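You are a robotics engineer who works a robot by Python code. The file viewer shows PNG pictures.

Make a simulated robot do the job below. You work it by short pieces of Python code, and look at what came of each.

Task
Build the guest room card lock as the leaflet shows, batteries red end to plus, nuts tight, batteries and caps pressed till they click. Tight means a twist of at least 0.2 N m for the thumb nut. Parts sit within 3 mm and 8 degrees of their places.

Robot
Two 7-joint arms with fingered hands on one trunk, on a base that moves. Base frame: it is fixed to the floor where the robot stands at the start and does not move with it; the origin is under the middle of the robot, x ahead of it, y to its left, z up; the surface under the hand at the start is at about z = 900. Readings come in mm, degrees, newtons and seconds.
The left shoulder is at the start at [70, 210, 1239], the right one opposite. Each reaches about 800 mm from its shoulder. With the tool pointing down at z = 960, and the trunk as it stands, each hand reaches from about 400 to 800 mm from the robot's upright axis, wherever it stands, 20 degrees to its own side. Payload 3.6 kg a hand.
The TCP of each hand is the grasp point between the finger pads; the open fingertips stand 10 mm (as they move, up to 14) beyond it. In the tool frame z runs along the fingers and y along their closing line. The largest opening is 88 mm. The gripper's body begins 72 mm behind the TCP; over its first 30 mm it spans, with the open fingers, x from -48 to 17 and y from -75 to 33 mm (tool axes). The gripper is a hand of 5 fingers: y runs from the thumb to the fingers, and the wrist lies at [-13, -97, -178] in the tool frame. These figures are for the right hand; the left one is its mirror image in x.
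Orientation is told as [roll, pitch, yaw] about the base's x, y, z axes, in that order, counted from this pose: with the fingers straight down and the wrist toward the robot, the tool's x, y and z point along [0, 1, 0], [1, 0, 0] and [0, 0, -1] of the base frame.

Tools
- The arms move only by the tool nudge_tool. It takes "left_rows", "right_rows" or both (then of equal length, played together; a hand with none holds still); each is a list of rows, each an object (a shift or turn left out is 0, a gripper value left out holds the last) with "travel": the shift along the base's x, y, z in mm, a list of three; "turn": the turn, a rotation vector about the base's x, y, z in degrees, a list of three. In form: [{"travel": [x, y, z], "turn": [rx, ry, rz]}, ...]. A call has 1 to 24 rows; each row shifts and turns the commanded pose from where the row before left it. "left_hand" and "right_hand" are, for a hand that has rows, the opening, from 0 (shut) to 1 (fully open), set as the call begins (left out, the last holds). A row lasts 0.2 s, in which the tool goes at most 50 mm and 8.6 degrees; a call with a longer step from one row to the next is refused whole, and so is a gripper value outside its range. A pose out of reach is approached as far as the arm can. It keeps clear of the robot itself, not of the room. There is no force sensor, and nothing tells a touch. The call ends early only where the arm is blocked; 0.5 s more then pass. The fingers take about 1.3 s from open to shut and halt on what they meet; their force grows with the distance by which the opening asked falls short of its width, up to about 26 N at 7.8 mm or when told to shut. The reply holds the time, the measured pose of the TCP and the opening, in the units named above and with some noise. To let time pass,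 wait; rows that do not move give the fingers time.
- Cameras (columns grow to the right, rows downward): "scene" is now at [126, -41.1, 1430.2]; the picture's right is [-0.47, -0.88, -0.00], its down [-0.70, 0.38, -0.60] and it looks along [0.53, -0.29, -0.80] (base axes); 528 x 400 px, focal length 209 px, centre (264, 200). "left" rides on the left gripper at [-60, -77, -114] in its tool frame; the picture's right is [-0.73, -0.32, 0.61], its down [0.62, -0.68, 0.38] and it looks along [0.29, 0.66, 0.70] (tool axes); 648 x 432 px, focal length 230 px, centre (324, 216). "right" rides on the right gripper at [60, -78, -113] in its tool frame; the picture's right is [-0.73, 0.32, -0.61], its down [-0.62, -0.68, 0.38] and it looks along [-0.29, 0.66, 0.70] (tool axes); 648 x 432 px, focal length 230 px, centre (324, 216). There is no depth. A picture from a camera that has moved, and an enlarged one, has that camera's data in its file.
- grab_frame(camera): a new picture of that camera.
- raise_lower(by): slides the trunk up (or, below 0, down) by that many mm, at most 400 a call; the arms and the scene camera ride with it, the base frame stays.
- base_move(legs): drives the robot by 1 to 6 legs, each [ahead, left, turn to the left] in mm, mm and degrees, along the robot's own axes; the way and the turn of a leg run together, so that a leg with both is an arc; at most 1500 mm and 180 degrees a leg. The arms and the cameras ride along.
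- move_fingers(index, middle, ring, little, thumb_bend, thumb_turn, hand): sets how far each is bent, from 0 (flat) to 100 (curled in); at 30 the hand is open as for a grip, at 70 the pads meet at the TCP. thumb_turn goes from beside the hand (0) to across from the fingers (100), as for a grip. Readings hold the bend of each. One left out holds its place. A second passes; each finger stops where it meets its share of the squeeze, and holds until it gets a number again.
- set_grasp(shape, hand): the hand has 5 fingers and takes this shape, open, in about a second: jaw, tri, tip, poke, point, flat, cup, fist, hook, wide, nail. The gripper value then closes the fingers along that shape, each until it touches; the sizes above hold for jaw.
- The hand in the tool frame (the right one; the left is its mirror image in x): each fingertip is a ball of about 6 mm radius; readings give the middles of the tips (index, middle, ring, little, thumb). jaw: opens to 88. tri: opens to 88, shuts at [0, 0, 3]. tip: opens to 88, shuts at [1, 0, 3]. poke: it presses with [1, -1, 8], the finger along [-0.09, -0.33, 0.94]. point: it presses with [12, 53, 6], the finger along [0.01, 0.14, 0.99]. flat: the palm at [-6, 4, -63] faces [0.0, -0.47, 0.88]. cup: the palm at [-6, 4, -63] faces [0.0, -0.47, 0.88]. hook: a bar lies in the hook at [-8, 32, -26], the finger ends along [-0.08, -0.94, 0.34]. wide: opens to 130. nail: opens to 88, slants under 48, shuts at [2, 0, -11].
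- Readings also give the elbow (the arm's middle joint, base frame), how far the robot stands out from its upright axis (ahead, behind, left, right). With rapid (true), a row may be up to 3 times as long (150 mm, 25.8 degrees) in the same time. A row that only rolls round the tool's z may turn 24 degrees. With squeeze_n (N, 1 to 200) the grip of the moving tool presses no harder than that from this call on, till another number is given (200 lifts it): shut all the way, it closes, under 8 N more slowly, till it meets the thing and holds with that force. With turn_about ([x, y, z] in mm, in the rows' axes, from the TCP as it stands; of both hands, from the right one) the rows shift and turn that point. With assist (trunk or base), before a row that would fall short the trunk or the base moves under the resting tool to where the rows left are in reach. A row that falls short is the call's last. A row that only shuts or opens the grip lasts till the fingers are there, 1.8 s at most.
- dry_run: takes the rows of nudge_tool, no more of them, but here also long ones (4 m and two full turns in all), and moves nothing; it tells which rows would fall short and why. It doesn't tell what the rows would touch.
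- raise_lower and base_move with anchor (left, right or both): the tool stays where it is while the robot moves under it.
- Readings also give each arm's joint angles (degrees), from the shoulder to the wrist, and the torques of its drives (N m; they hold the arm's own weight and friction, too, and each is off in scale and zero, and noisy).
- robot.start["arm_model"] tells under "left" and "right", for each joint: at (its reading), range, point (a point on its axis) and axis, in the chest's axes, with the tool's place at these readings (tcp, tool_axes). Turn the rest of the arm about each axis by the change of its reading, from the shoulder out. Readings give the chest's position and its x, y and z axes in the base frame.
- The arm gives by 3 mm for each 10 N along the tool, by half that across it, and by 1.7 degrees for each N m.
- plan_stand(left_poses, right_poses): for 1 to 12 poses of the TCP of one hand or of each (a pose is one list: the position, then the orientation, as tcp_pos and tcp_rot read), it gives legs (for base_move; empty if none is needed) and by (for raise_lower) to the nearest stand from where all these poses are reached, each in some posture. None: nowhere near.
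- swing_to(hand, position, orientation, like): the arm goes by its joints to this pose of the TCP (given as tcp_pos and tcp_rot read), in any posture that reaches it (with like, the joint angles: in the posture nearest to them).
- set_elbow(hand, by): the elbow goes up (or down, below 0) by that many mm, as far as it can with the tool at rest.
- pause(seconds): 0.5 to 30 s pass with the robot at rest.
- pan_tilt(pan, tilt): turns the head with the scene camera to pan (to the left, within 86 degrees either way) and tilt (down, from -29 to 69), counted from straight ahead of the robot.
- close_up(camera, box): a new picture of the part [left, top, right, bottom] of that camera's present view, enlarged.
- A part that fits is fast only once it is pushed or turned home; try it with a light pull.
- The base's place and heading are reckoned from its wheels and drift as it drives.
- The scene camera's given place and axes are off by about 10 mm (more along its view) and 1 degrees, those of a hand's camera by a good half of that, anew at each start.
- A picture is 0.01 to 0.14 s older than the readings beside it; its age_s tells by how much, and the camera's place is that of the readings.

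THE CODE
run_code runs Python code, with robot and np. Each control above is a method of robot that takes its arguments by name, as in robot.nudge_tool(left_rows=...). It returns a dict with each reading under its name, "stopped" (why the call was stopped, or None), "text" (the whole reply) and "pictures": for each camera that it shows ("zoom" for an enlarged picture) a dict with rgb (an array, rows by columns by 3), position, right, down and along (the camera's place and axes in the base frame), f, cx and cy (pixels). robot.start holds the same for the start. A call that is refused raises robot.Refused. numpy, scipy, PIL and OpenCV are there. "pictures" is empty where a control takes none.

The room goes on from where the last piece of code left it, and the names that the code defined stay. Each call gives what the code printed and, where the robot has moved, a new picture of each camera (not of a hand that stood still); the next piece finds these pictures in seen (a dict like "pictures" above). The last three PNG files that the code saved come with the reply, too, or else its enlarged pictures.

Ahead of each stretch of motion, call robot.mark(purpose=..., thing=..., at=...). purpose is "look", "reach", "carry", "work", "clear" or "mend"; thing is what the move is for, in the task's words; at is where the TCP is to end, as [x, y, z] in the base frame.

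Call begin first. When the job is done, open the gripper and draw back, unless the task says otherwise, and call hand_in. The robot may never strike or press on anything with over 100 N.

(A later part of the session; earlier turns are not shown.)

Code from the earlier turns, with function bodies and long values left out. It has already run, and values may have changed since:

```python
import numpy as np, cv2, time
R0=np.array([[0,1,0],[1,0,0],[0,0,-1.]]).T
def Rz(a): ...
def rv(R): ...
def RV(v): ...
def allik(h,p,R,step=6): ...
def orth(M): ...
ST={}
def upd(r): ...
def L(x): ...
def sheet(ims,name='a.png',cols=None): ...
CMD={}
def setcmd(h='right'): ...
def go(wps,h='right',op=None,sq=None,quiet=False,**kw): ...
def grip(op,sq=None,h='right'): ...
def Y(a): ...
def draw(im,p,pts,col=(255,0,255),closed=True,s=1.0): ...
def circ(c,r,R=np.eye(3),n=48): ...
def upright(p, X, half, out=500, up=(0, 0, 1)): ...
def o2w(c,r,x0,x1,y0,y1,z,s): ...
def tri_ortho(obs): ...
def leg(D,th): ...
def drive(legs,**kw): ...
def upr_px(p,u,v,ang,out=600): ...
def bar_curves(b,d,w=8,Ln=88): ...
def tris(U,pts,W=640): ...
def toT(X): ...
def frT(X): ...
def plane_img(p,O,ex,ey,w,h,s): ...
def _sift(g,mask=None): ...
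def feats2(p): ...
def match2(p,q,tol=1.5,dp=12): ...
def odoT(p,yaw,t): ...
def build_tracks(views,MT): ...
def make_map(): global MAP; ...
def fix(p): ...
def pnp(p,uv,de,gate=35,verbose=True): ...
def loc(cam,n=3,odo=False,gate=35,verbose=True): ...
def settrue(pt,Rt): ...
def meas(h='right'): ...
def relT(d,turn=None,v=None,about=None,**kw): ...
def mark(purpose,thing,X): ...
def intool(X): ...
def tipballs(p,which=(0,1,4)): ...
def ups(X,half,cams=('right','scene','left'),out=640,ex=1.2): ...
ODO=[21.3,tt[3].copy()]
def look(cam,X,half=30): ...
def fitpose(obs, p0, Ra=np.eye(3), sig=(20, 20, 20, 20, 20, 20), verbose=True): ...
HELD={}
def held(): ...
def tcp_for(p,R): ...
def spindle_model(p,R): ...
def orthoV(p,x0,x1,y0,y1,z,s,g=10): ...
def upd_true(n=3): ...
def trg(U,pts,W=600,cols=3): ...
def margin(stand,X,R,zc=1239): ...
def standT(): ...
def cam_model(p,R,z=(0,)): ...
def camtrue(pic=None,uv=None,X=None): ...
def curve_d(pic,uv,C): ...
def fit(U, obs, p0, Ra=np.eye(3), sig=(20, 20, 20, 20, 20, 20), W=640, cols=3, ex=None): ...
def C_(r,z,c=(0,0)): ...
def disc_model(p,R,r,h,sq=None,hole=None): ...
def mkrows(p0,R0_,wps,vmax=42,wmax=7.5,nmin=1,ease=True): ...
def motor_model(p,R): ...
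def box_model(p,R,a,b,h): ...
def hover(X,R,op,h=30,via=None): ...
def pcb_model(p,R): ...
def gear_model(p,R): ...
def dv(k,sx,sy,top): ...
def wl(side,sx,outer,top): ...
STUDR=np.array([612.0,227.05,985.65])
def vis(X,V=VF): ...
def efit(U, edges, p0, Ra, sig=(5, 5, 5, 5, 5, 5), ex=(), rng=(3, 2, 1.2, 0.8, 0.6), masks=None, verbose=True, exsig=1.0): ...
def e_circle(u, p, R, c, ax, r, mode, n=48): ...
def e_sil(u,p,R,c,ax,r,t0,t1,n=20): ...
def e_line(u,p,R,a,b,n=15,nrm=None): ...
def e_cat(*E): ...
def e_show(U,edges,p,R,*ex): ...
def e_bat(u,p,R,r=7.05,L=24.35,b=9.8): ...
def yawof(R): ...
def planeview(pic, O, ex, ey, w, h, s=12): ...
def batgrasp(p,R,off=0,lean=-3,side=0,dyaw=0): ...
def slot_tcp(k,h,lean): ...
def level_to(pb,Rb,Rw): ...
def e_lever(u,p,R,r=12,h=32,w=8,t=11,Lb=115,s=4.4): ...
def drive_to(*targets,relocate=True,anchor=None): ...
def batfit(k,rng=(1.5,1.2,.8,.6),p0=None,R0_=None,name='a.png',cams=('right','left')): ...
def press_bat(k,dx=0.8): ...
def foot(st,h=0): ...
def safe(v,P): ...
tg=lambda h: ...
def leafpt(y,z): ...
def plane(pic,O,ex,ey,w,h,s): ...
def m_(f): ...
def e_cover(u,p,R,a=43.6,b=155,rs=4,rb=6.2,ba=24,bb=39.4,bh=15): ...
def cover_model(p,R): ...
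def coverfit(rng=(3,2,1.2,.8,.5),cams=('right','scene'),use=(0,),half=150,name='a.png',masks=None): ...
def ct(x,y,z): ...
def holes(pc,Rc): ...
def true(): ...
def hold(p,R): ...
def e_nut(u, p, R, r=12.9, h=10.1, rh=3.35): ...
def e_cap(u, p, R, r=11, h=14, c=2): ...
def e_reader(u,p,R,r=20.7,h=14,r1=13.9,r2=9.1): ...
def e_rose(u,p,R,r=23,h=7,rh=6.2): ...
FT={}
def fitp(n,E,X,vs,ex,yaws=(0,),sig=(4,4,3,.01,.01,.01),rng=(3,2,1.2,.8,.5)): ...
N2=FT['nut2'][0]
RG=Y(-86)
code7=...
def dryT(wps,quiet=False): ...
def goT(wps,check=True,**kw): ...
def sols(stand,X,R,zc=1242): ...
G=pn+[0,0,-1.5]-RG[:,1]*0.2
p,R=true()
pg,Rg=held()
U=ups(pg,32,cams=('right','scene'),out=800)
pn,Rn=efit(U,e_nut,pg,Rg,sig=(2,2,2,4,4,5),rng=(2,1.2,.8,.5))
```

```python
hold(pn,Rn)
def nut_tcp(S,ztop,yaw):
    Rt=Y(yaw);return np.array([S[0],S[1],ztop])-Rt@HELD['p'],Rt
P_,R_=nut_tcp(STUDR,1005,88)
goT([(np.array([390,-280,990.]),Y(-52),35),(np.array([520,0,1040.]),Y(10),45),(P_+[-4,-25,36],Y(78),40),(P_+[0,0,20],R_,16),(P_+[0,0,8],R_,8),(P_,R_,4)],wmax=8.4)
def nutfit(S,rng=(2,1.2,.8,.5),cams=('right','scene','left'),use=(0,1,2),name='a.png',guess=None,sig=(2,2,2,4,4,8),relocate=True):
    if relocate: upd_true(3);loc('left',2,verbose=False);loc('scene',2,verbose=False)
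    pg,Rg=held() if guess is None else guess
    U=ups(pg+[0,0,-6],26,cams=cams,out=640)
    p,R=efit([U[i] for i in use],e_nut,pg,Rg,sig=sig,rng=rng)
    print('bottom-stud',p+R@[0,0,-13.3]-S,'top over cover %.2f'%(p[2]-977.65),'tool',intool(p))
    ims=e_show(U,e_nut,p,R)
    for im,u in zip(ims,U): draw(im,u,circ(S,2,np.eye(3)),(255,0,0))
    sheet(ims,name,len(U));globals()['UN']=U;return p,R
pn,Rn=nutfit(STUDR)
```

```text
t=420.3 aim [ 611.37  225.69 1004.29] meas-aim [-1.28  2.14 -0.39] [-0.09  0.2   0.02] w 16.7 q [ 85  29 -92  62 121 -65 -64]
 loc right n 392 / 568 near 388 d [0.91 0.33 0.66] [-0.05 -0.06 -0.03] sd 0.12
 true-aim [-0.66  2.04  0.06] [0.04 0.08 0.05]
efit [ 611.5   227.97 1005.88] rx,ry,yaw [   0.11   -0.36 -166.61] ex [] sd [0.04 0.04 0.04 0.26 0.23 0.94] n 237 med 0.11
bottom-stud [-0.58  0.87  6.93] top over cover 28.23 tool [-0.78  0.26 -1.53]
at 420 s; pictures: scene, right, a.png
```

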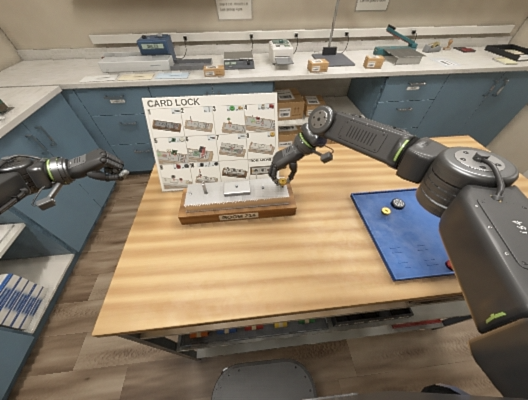

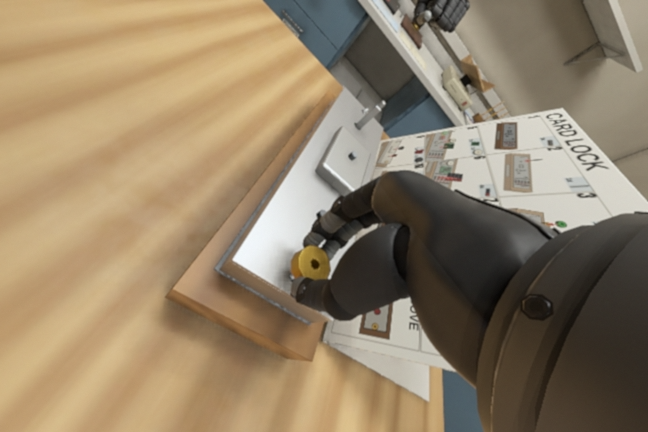

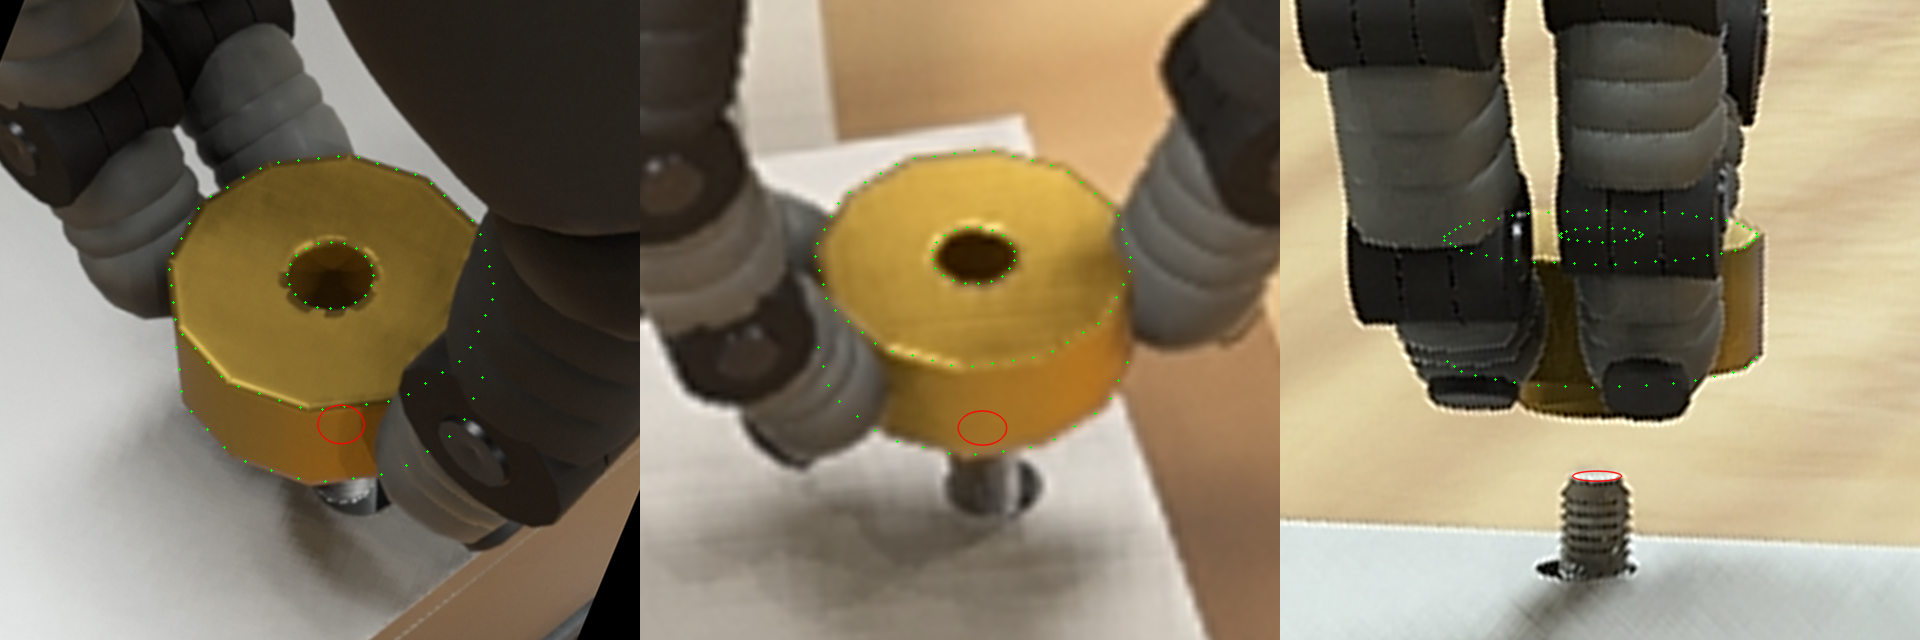

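```python
hold(pn,Rn);R_=true()[1]
def nt(S,h,R=None):
    R=true()[1] if R is None else R
    return np.array(S)+[0,0,13.3+h]-R@HELD['p']
goT([(nt(STUDR,4)+[-0.1,0.2,0],R_,1.5),(nt(STUDR,0.5)+[-0.1,0.2,0],R_,1.2)])
pn,Rn=nutfit(STUDR)
```

```text
t=421.8 aim [611.11 227.02 997.92] meas-aim [ 0.37 -0.71 -1.02] [-0.14  0.12 -0.03] w 16.7 q [ 84  29 -91  62 121 -65 -65]
 loc right n 425 / 584 near 421 d [-0.44  0.08  0.9 ] [-0.01 -0.07  0.02] sd 0.12
 true-aim [ 0.29 -0.17  0.18] [ 0.01 -0.    0.  ]
efit [611.95 226.98 999.97] rx,ry,yaw [   1.83    0.25 -167.97] ex [] sd [0.04 0.04 0.04 0.25 0.24 0.9 ] n 229 med 0.10
bottom-stud [ 0.09 -0.47  1.02] top over cover 22.32 tool [-0.54  0.15 -1.87]
at 422 s; pictures: scene, right, a.png
```

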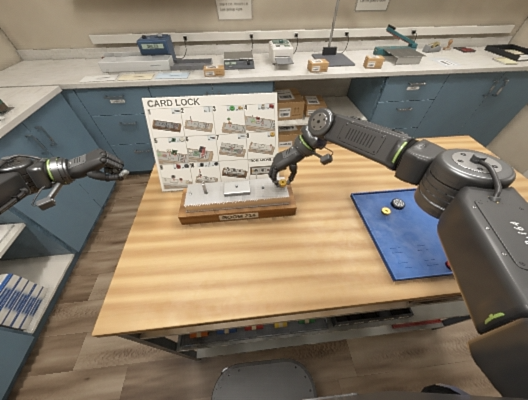

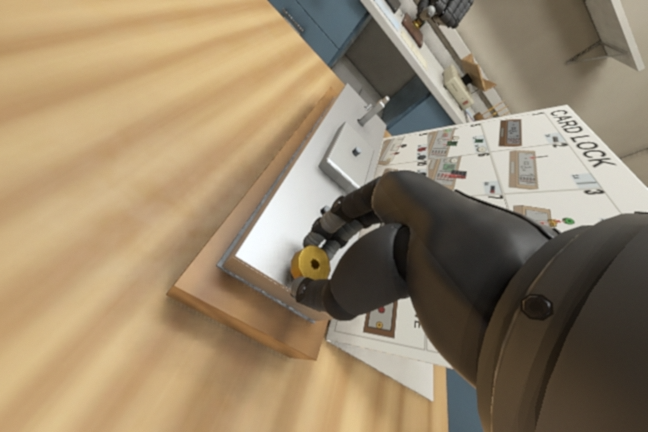

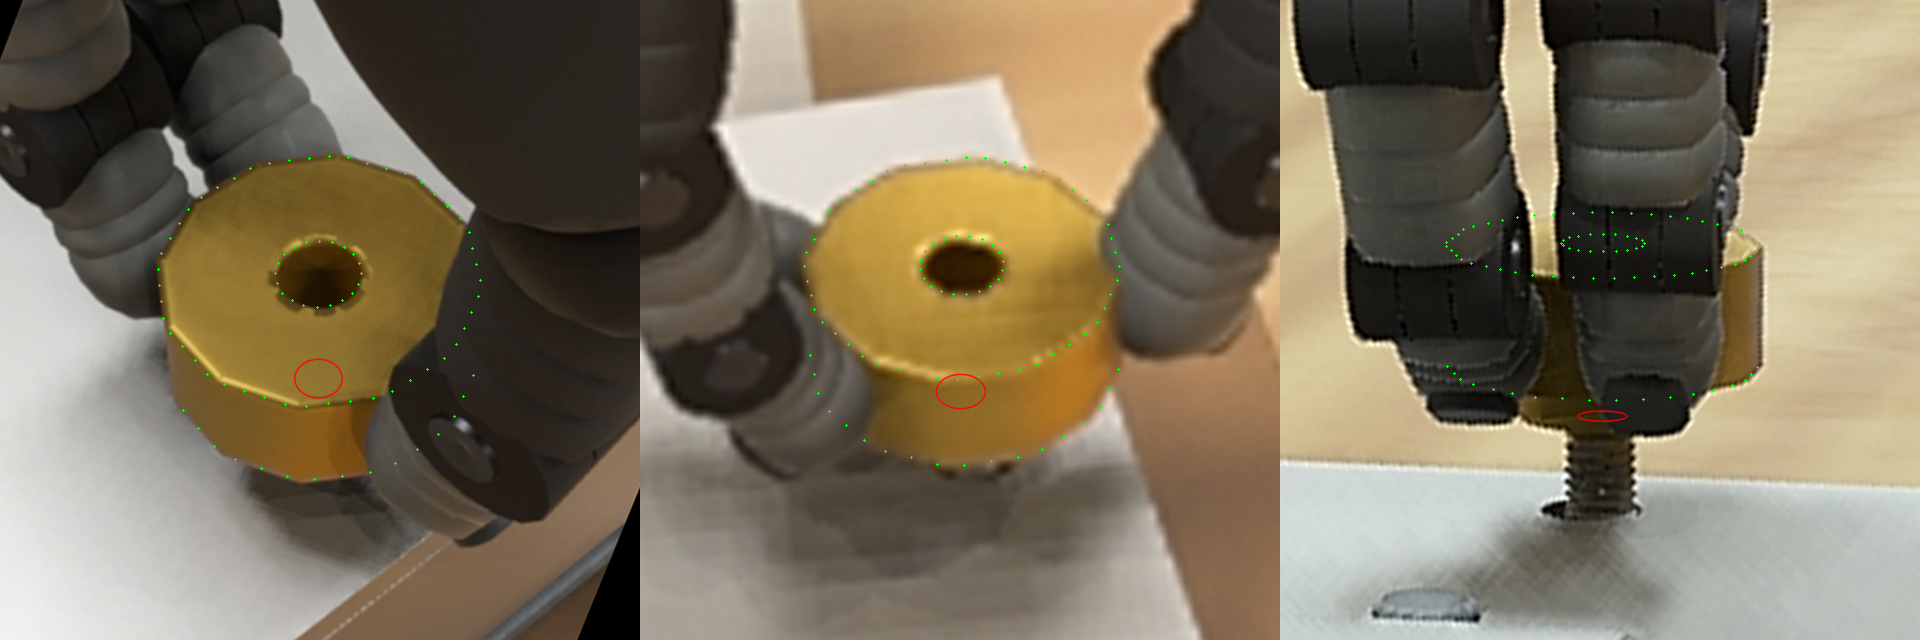

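```python
hold(pn,Rn)
relT([0,0.25,-3],v=1.0)
pn,Rn=nutfit(STUDR,guess=(held()[0]+[0,0,0.8],Rn),rng=(2.5,1.5,.8,.5))
```

```text
t=423.0 aim [611.4 227.1 995.1] meas-aim [-0.47 -0.45 -1.4 ] [-0.14  0.12 -0.03] w 17.0 q [ 84  29 -91  62 120 -64 -65]
 loc right n 402 / 564 near 395 d [ 0.65 -1.22  0.62] [ 0.05 -0.02 -0.05] sd 0.11
 true-aim [-0.08  0.14 -1.25] [ 0.02 -0.01 -0.03]
efit [612.1  226.94 995.85] rx,ry,yaw [   1.32   -0.07 -167.34] ex [] sd [0.04 0.04 0.04 0.25 0.24 0.93] n 233 med 0.11
bottom-stud [ 0.15 -0.42 -3.1 ] top over cover 18.20 tool [-0.79 -0.28 -2.  ]
at 423 s; pictures: scene, right, a.png
```

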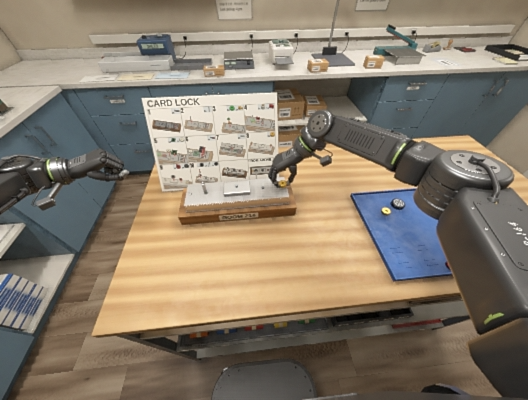

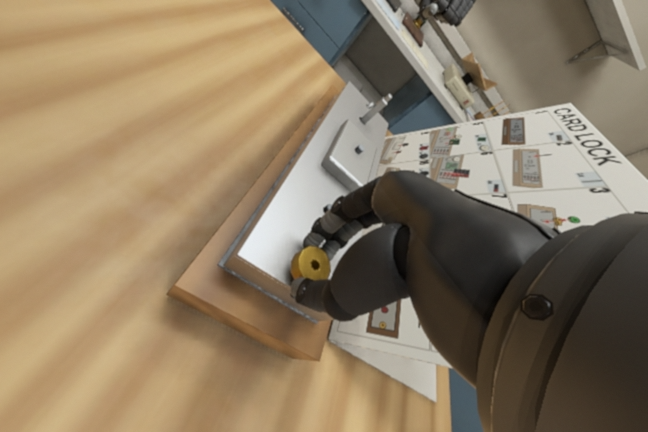

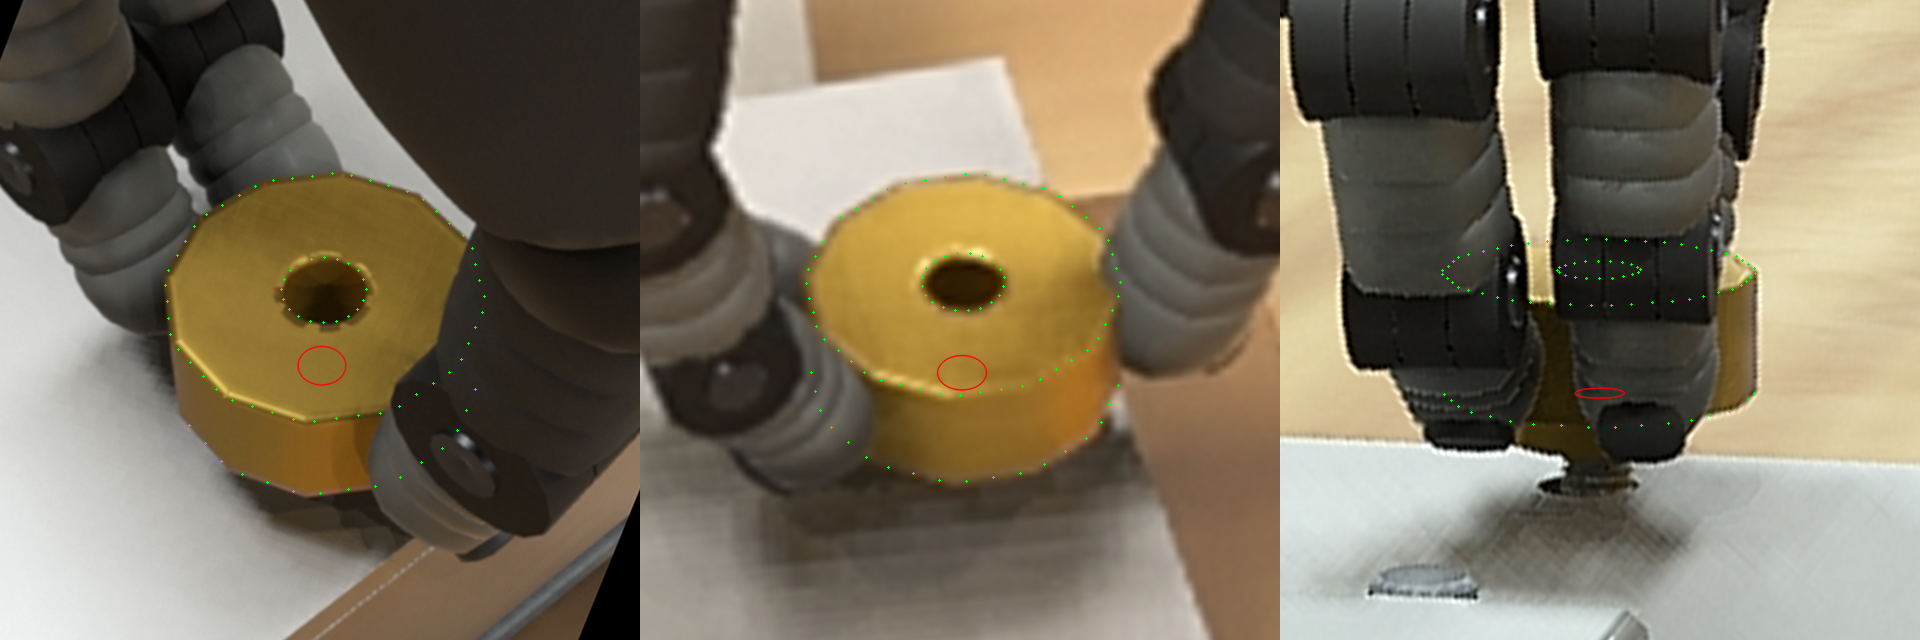

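```python
hold(pn,Rn)
relT([0,0.1,-2.2],v=0.8)
pn,Rn=nutfit(STUDR,guess=(held()[0]+[0,0,0.8],Rn),rng=(2.5,1.5,.8,.5))
```

```text
t=423.7 aim [611.32 227.34 991.65] meas-aim [-0.29 -0.66  1.65] [-0.16  0.14  0.  ] w 17.0 q [ 84  29 -91  61 120 -65 -65]
 loc right n 425 / 589 near 418 d [ 0.43 -1.26  0.66] [ 0.06 -0.06 -0.07] sd 0.11
 true-aim [ 0.01 -0.14  1.87] [ 0.   -0.02  0.02]
efit [612.16 226.92 995.75] rx,ry,yaw [   0.89   -0.43 -166.8 ] ex [] sd [0.04 0.04 0.04 0.24 0.24 0.92] n 231 med 0.12
bottom-stud [ 0.11 -0.35 -3.2 ] top over cover 18.10 tool [-0.83 -0.25 -2.23]
at 424 s; pictures: scene, a.png
```

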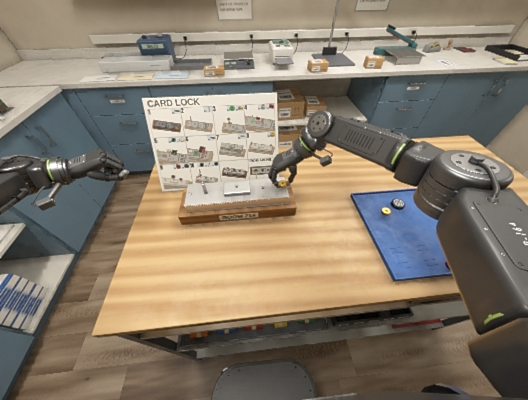

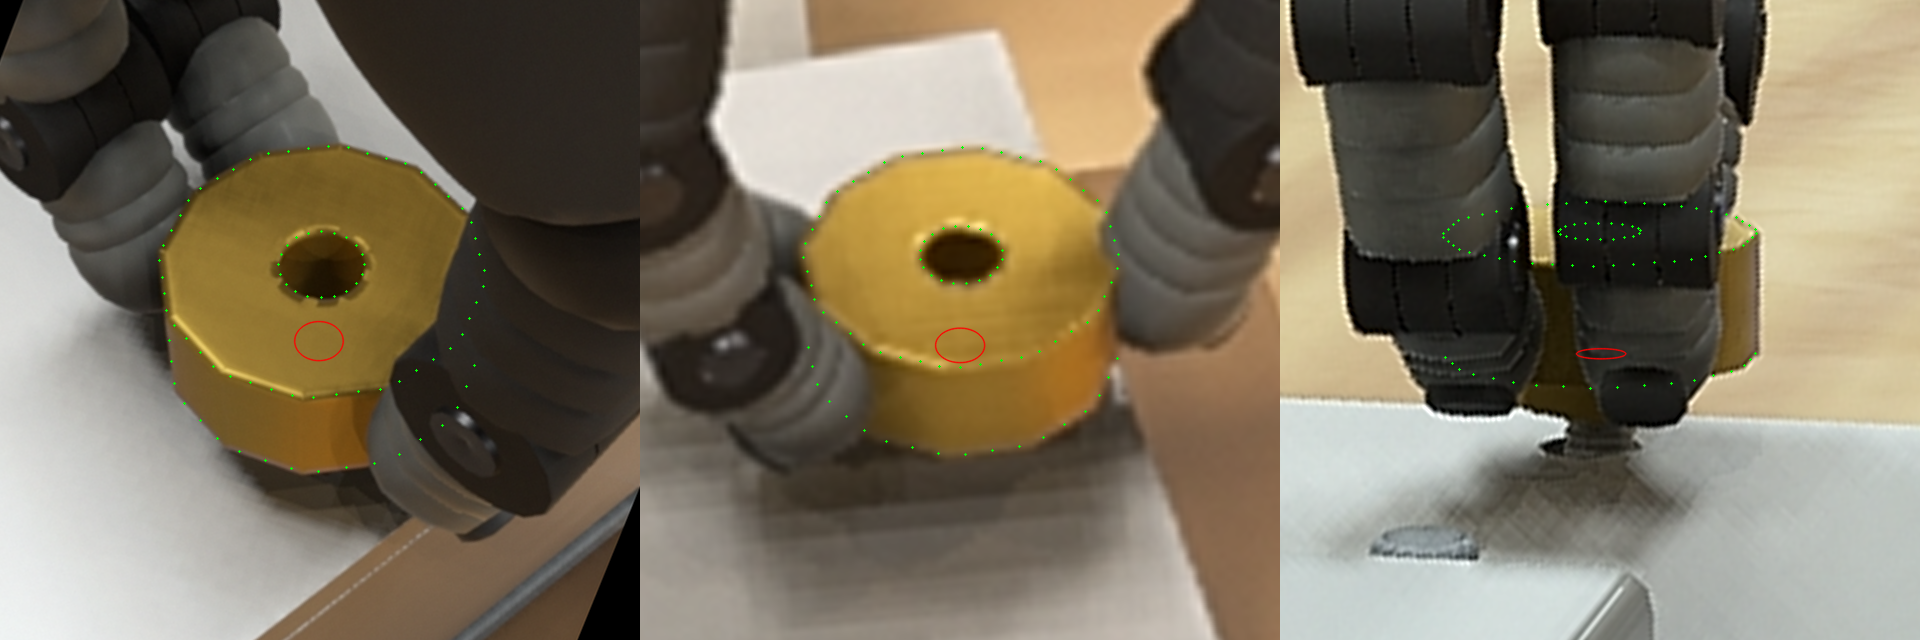

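```python
def twist(S,deg,dz=0,step=8.0,op=None,sq=None):
    p,R=true();a=np.array([S[0],S[1],p[2]]);n=int(np.ceil(abs(deg)/(3*step)));w=[]
    for k in range(1,n+1):
        Q_=Rz(deg*k/n);w.append((a+Q_@(p-a)+[0,0,dz*k/n],Q_@R,42,step+.01))
    return goT(w,op=op,sq=sq,ease=False)
mark('work','thumb nut',true()[0]+[0,0,-4])
hold(pn,Rn)
twist(STUDR,-120,-0.3)
pg,Rg=held()
pn,Rn=nutfit(STUDR,guess=(np.array([STUDR[0],STUDR[1],995.0]),Rz(yawof(Rg))),rng=(2.5,1.5,.8,.5))
print('nut yaw - held',yawof(Rn)-yawof(Rg),ST['right_fingertips'])
```

```text
t=427.3 aim [612.47 227.55 993.22] meas-aim [-0.56  1.45 -0.02] [ 0.19  0.2  -0.22] w 17.8 q [ 101   20 -118   88   64  -74  108]
 loc right n 212 / 332 near 149 d [ 0.73 -0.96 -0.62] [ 0.09 -0.    0.06] sd 0.09
 true-aim [-0.16  0.19 -0.21] [ 0.07  0.22 -0.13]
efit [612.08 226.95 995.32] rx,ry,yaw [-0.25 -0.18 75.73] ex [] sd [0.05 0.05 0.04 0.24 0.23 1.01] n 217 med 0.11
bottom-stud [ 0.15 -0.07 -3.63] top over cover 17.67 tool [-0.79  0.22 -2.31]
nut yaw - held 2.537718448588066 [[6.5, 13.9, 4.8], [-6.9, 14.3, 2.8], [-21.3, -3.9, -55.0], [-31.6, -5.1, -58.9], [-0.4, -16.9, 3.3]]
at 427 s; pictures: scene, right, a.png
```

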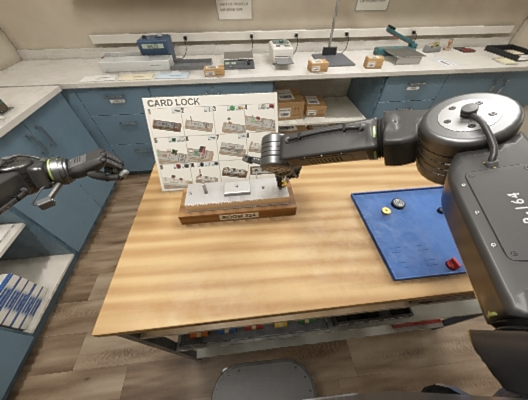

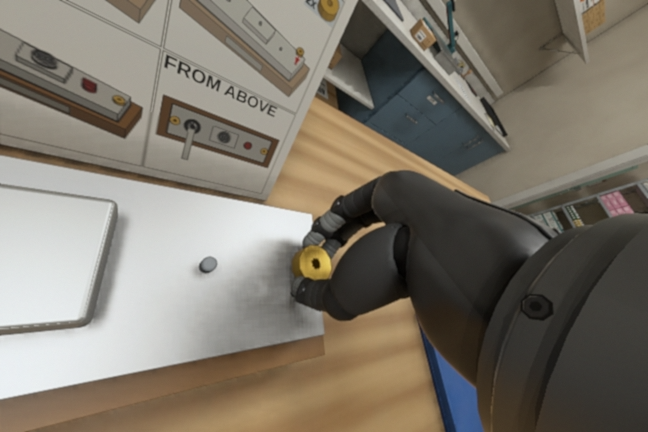

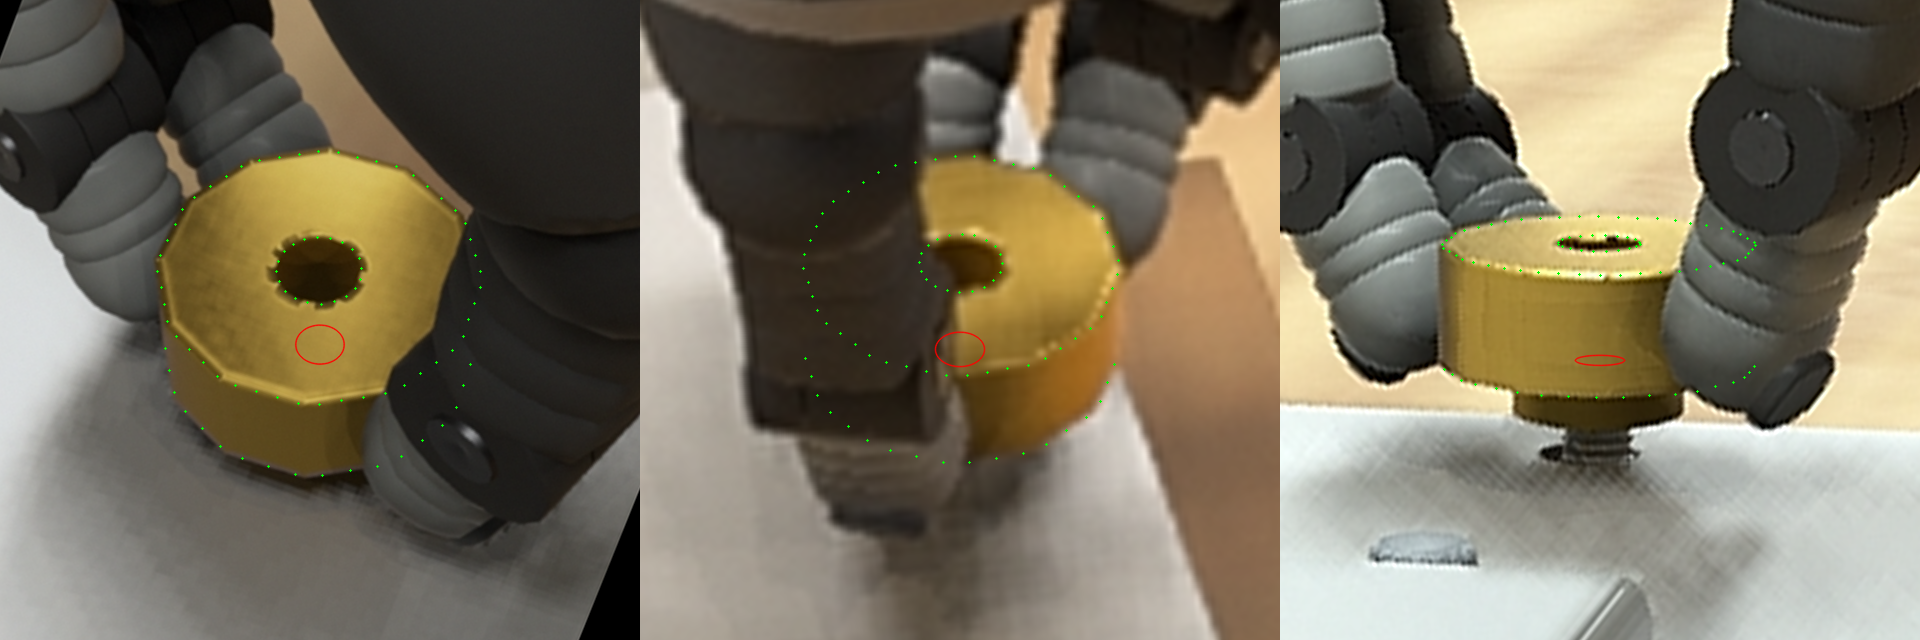

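```python
HV=[]
def handviews():
    pt,Rt=true()
    for u in ups(pt+[0,0,20],55,cams=('scene','left'),out=940):
        q=dict(u);q['position']=Rt.T@(u['position']-pt)
        for k in('right','down','along'): q[k]=Rt.T@u[k]
        HV.append(q)
handviews()
def roll(deg,step,op,sq=None,d=(0,0,0),wait=True):
    # pure roll about the tool's z, after the fingers have moved
    p,R=CMD['right'];n=int(np.ceil(abs(deg)/step-1e-6));f=np.ones(n+1);f[0]=.6;f[-1]=.4;f/=f.sum()
    ax=-R[:,2];rows=[{'travel':[0,0,0]}] if wait else []
    d=Rz(-ODO[0])@np.array(d,float)
    if np.linalg.norm(d)>0: rows.append({'travel':L(d)})
    rows+=[{'turn':[float(x) for x in ax*deg*a]} for a in f]
    a={'right_rows':rows,'right_hand':float(op)}
    if sq: a['squeeze_n']=float(sq)
    r=upd(robot.nudge_tool(**a));CMD['right']=(p+d,orth(RV(ax*deg)@R))
    pt,Rt=true();pm,Rm=meas();print('t=%.1f'%ST['clock'],'yaw %.0f'%yawof(Rt@R0.T),'meas-aim',pm-pt,rv(Rm@Rt.T),'w',ST['right_gripper_width'],'q',np.round(ST['right_joint angles']).astype(int))
    if r.get('stopped') or np.linalg.norm(pm-pt)>10 or np.linalg.norm(rv(Rm@Rt.T))>5:
        print(r['text'][:400]);setcmd('right');settrue(*meas());raise RuntimeError('short')
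pt,Rt=true();print(rv(Rt@Y(yawof(Rt@R0.T)).T))
roll(128,15,0.42,d=np.r_[(STUDR-pt)[:2],0.6])
upd_true(3)
pn,Rn=nutfit(STUDR,guess=(pn,Rn),rng=(1.5,.8,.5))
sheet(HV,'b.png',2)
```

```text
[0.08 0.13 0.  ]
t=431.3 yaw 96 meas-aim [-0.95  0.17 -0.81] [0.09 0.36 0.01] w 36.6 q [ 85  25 -96  54 128 -69 -77]
 loc right n 295 / 411 near 288 d [-0.27 -0.5   0.56] [-0.01  0.03  0.  ] sd 0.14
 true-aim [ 0.04 -0.18 -0.96] [ 0.27  0.3  -0.02]
 loc right n 293 / 409 near 284 d [-0.22 -0.49  0.56] [-0.01  0.03  0.01] sd 0.14
 true-aim [0.03 0.01 0.  ] [0. 0. 0.]
efit [612.17 226.97 995.43] rx,ry,yaw [-0.83  1.06 73.75] ex [] sd [0.04 0.03 0.04 0.25 0.24 0.86] n 248 med 0.10
bottom-stud [ 0.29 -0.37 -3.52] top over cover 17.78 tool [-0.09  0.07 -2.78]
at 431 s; pictures: scene, right, a.png, b.png
```

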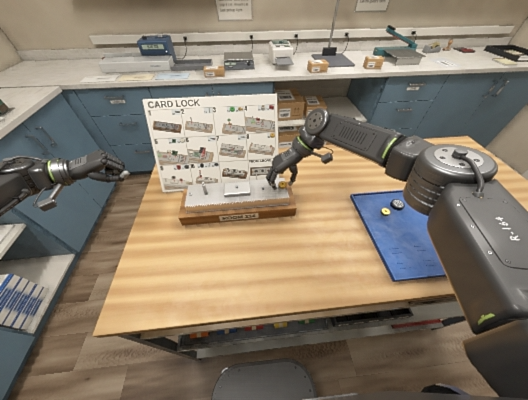

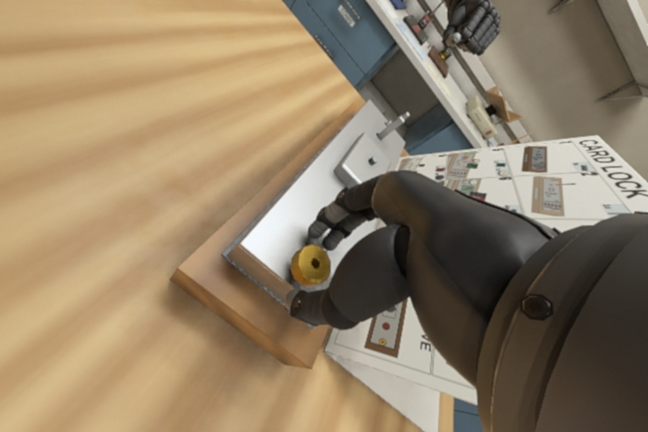

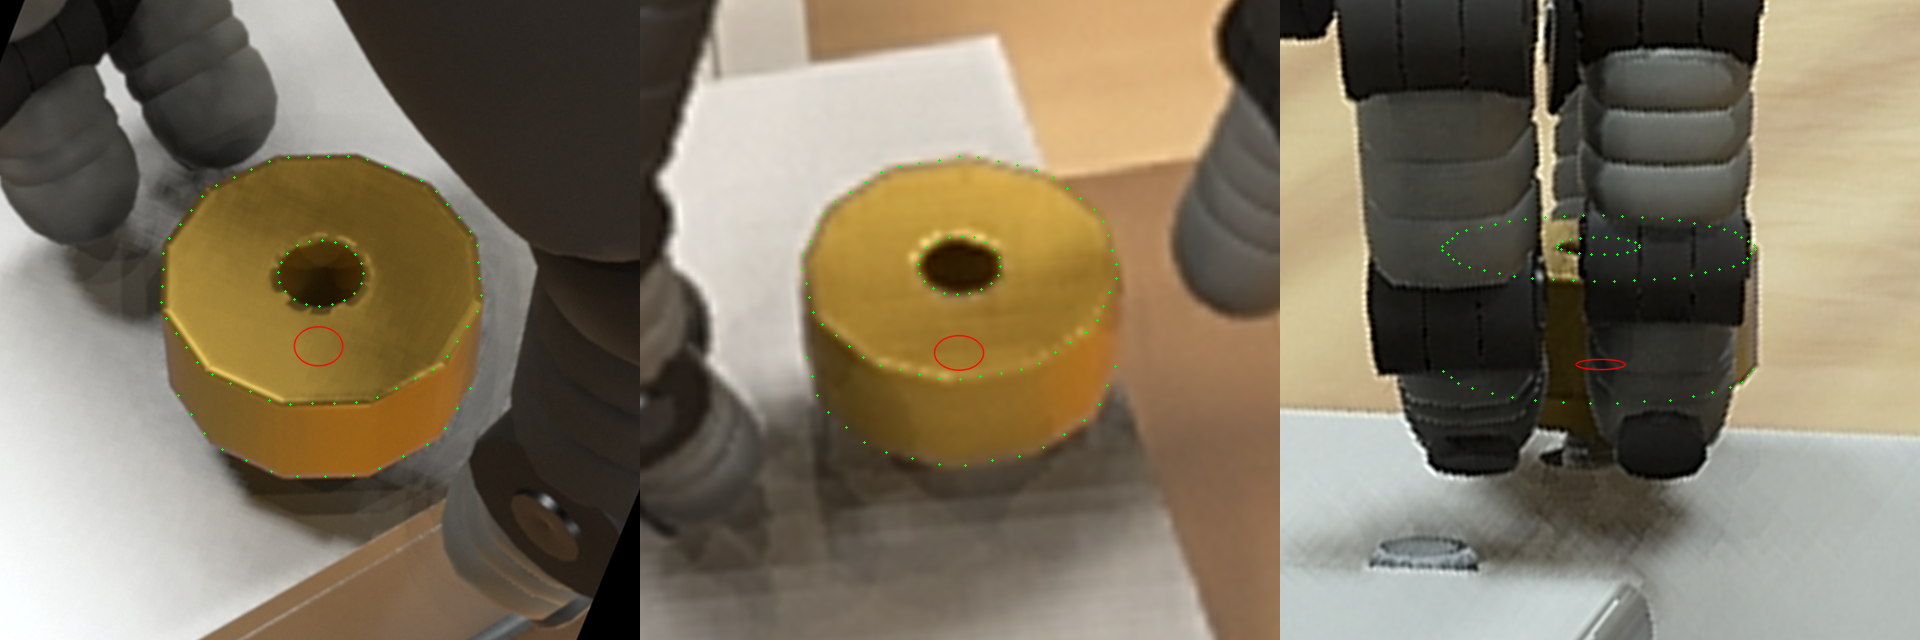

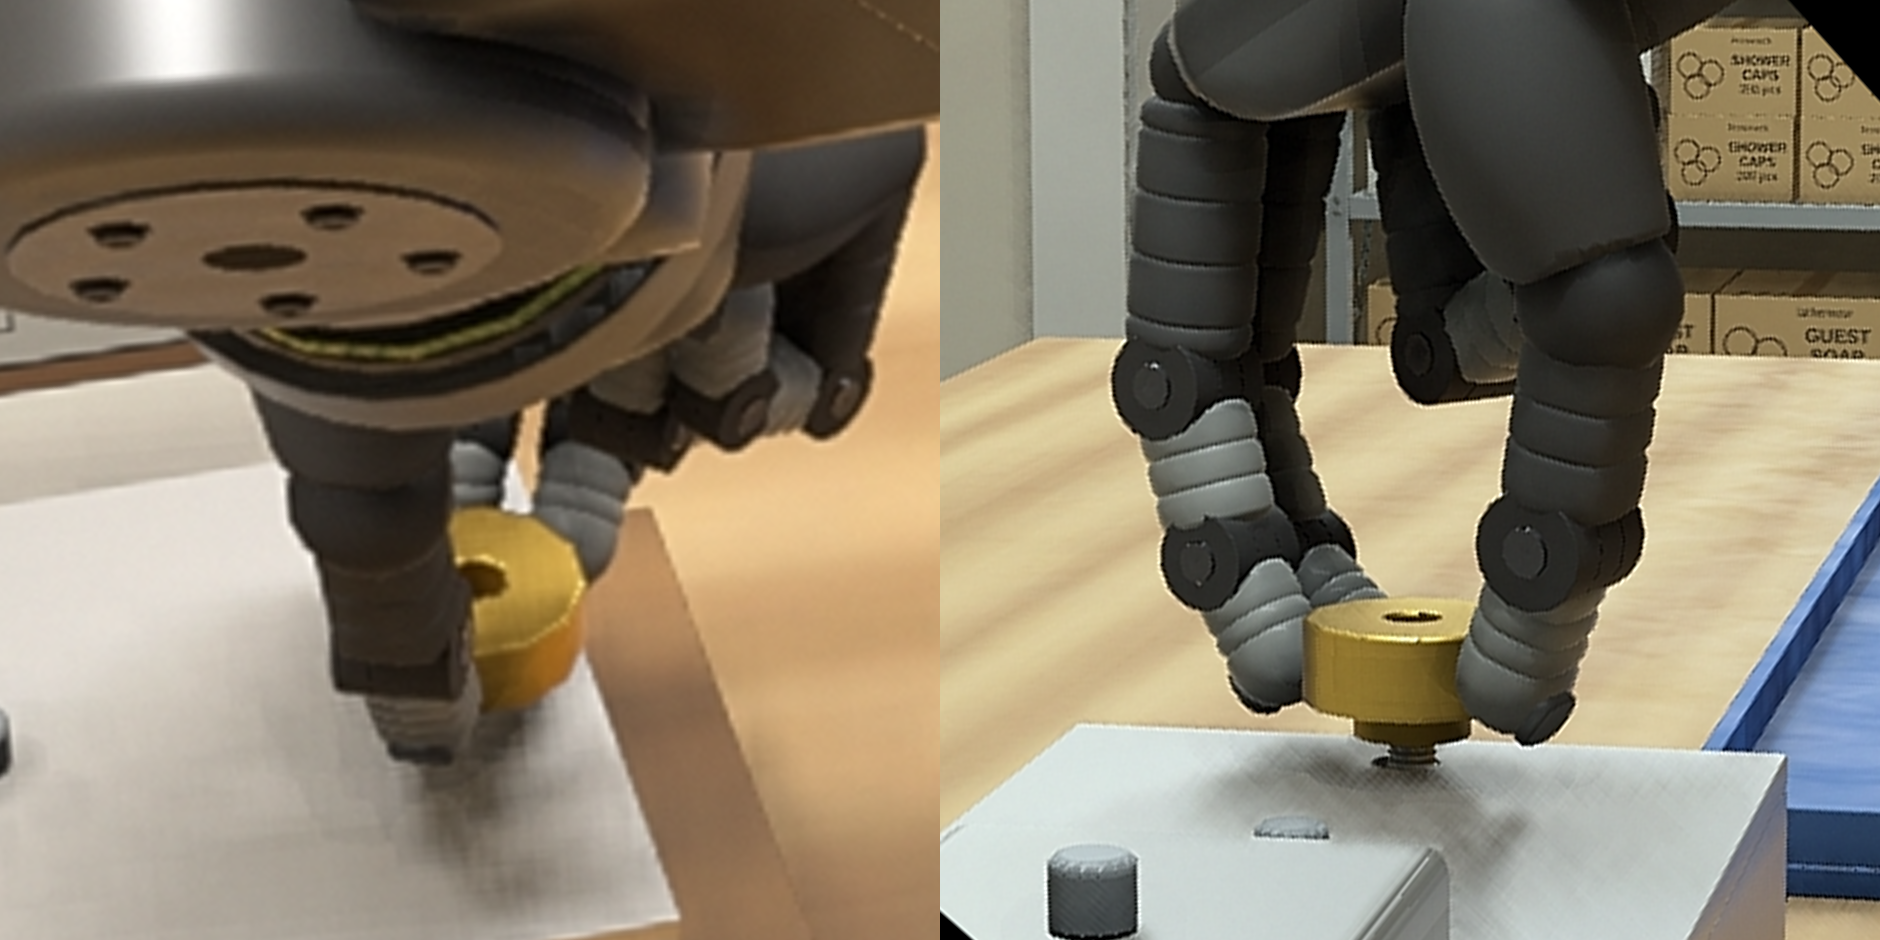

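```python
HVo=len(HV);handviews()
grip(0,9);handviews()
roll(-128,12,0,wait=False)
def nutz(S,pn,name='a.png',rng=(1.5,.8,.5)):
    global Rn
    p,Rn=nutfit(S,guess=(np.array([S[0],S[1],pn[2]-0.3]),Rz(yawof(Rn))),rng=rng,sig=(1,1,2,1,1,15),name=name);return p
pn=nutz(STUDR,pn)
roll(128,15,0.42);roll(-128,12,0,9)
pn=nutz(STUDR,pn)
sheet(HV[2:4],'b.png',2);sheet(HV[4:6],'c.png',2)
```

```text
grip w 18.3 tips [[8.0, 13.8, 3.5], [-8.0, 13.8, 2.7], [-20.6, -6.5, -50.5], [-29.8, -5.5, -55.8], [0.4, -17.1, 2.0]] err [-0.15  0.53  0.39]
t=435.8 yaw -32 meas-aim [-0.36 -1.23 -1.15] [-0.11  0.13  0.22] w 18.1 q [ 104   18 -123   88   66  -70  110]
 loc right n 215 / 335 near 151 d [0.1  1.69 0.6 ] [ 0.11 -0.04  0.17] sd 0.09
 true-aim [ 0.75 -0.07 -0.88] [-0.1   0.08  0.44]
efit [612.09 226.95 995.02] rx,ry,yaw [ 0.03  0.17 75.73] ex [] sd [0.04 0.05 0.04 0.24 0.23 1.01] n 217 med 0.10
bottom-stud [ 0.07 -0.13 -3.93] top over cover 17.37 tool [-0.25 -0.69 -3.25]
t=439.7 yaw 96 meas-aim [-0.33 -0.67  1.03] [-0.15 -0.1  -0.22] w 36.3 q [ 86  24 -97  54 129 -70 -77]
t=443.7 yaw -32 meas-aim [-1.63 -0.6   0.63] [ 0.16 -0.06 -0.52] w 18.1 q [ 104   18 -123   88   66  -70  110]
 loc right n 218 / 344 near 158 d [-0.47 -0.32  1.29] [-0.01 -0.04  0.01] sd 0.09
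 true-aim [-0.47  0.16  0.99] [ 0.14 -0.03 -0.44]
efit [612.23 226.94 994.62] rx,ry,yaw [-0.52 -0.23 73.47] ex [] sd [0.04 0.05 0.04 0.23 0.23 0.97] n 214 med 0.09
bottom-stud [ 0.36 -0.1  -4.33] top over cover 16.97 tool [-0.08 -0.09 -1.87]
at 444 s; pictures: scene, right, a.png, b.png, c.png
```

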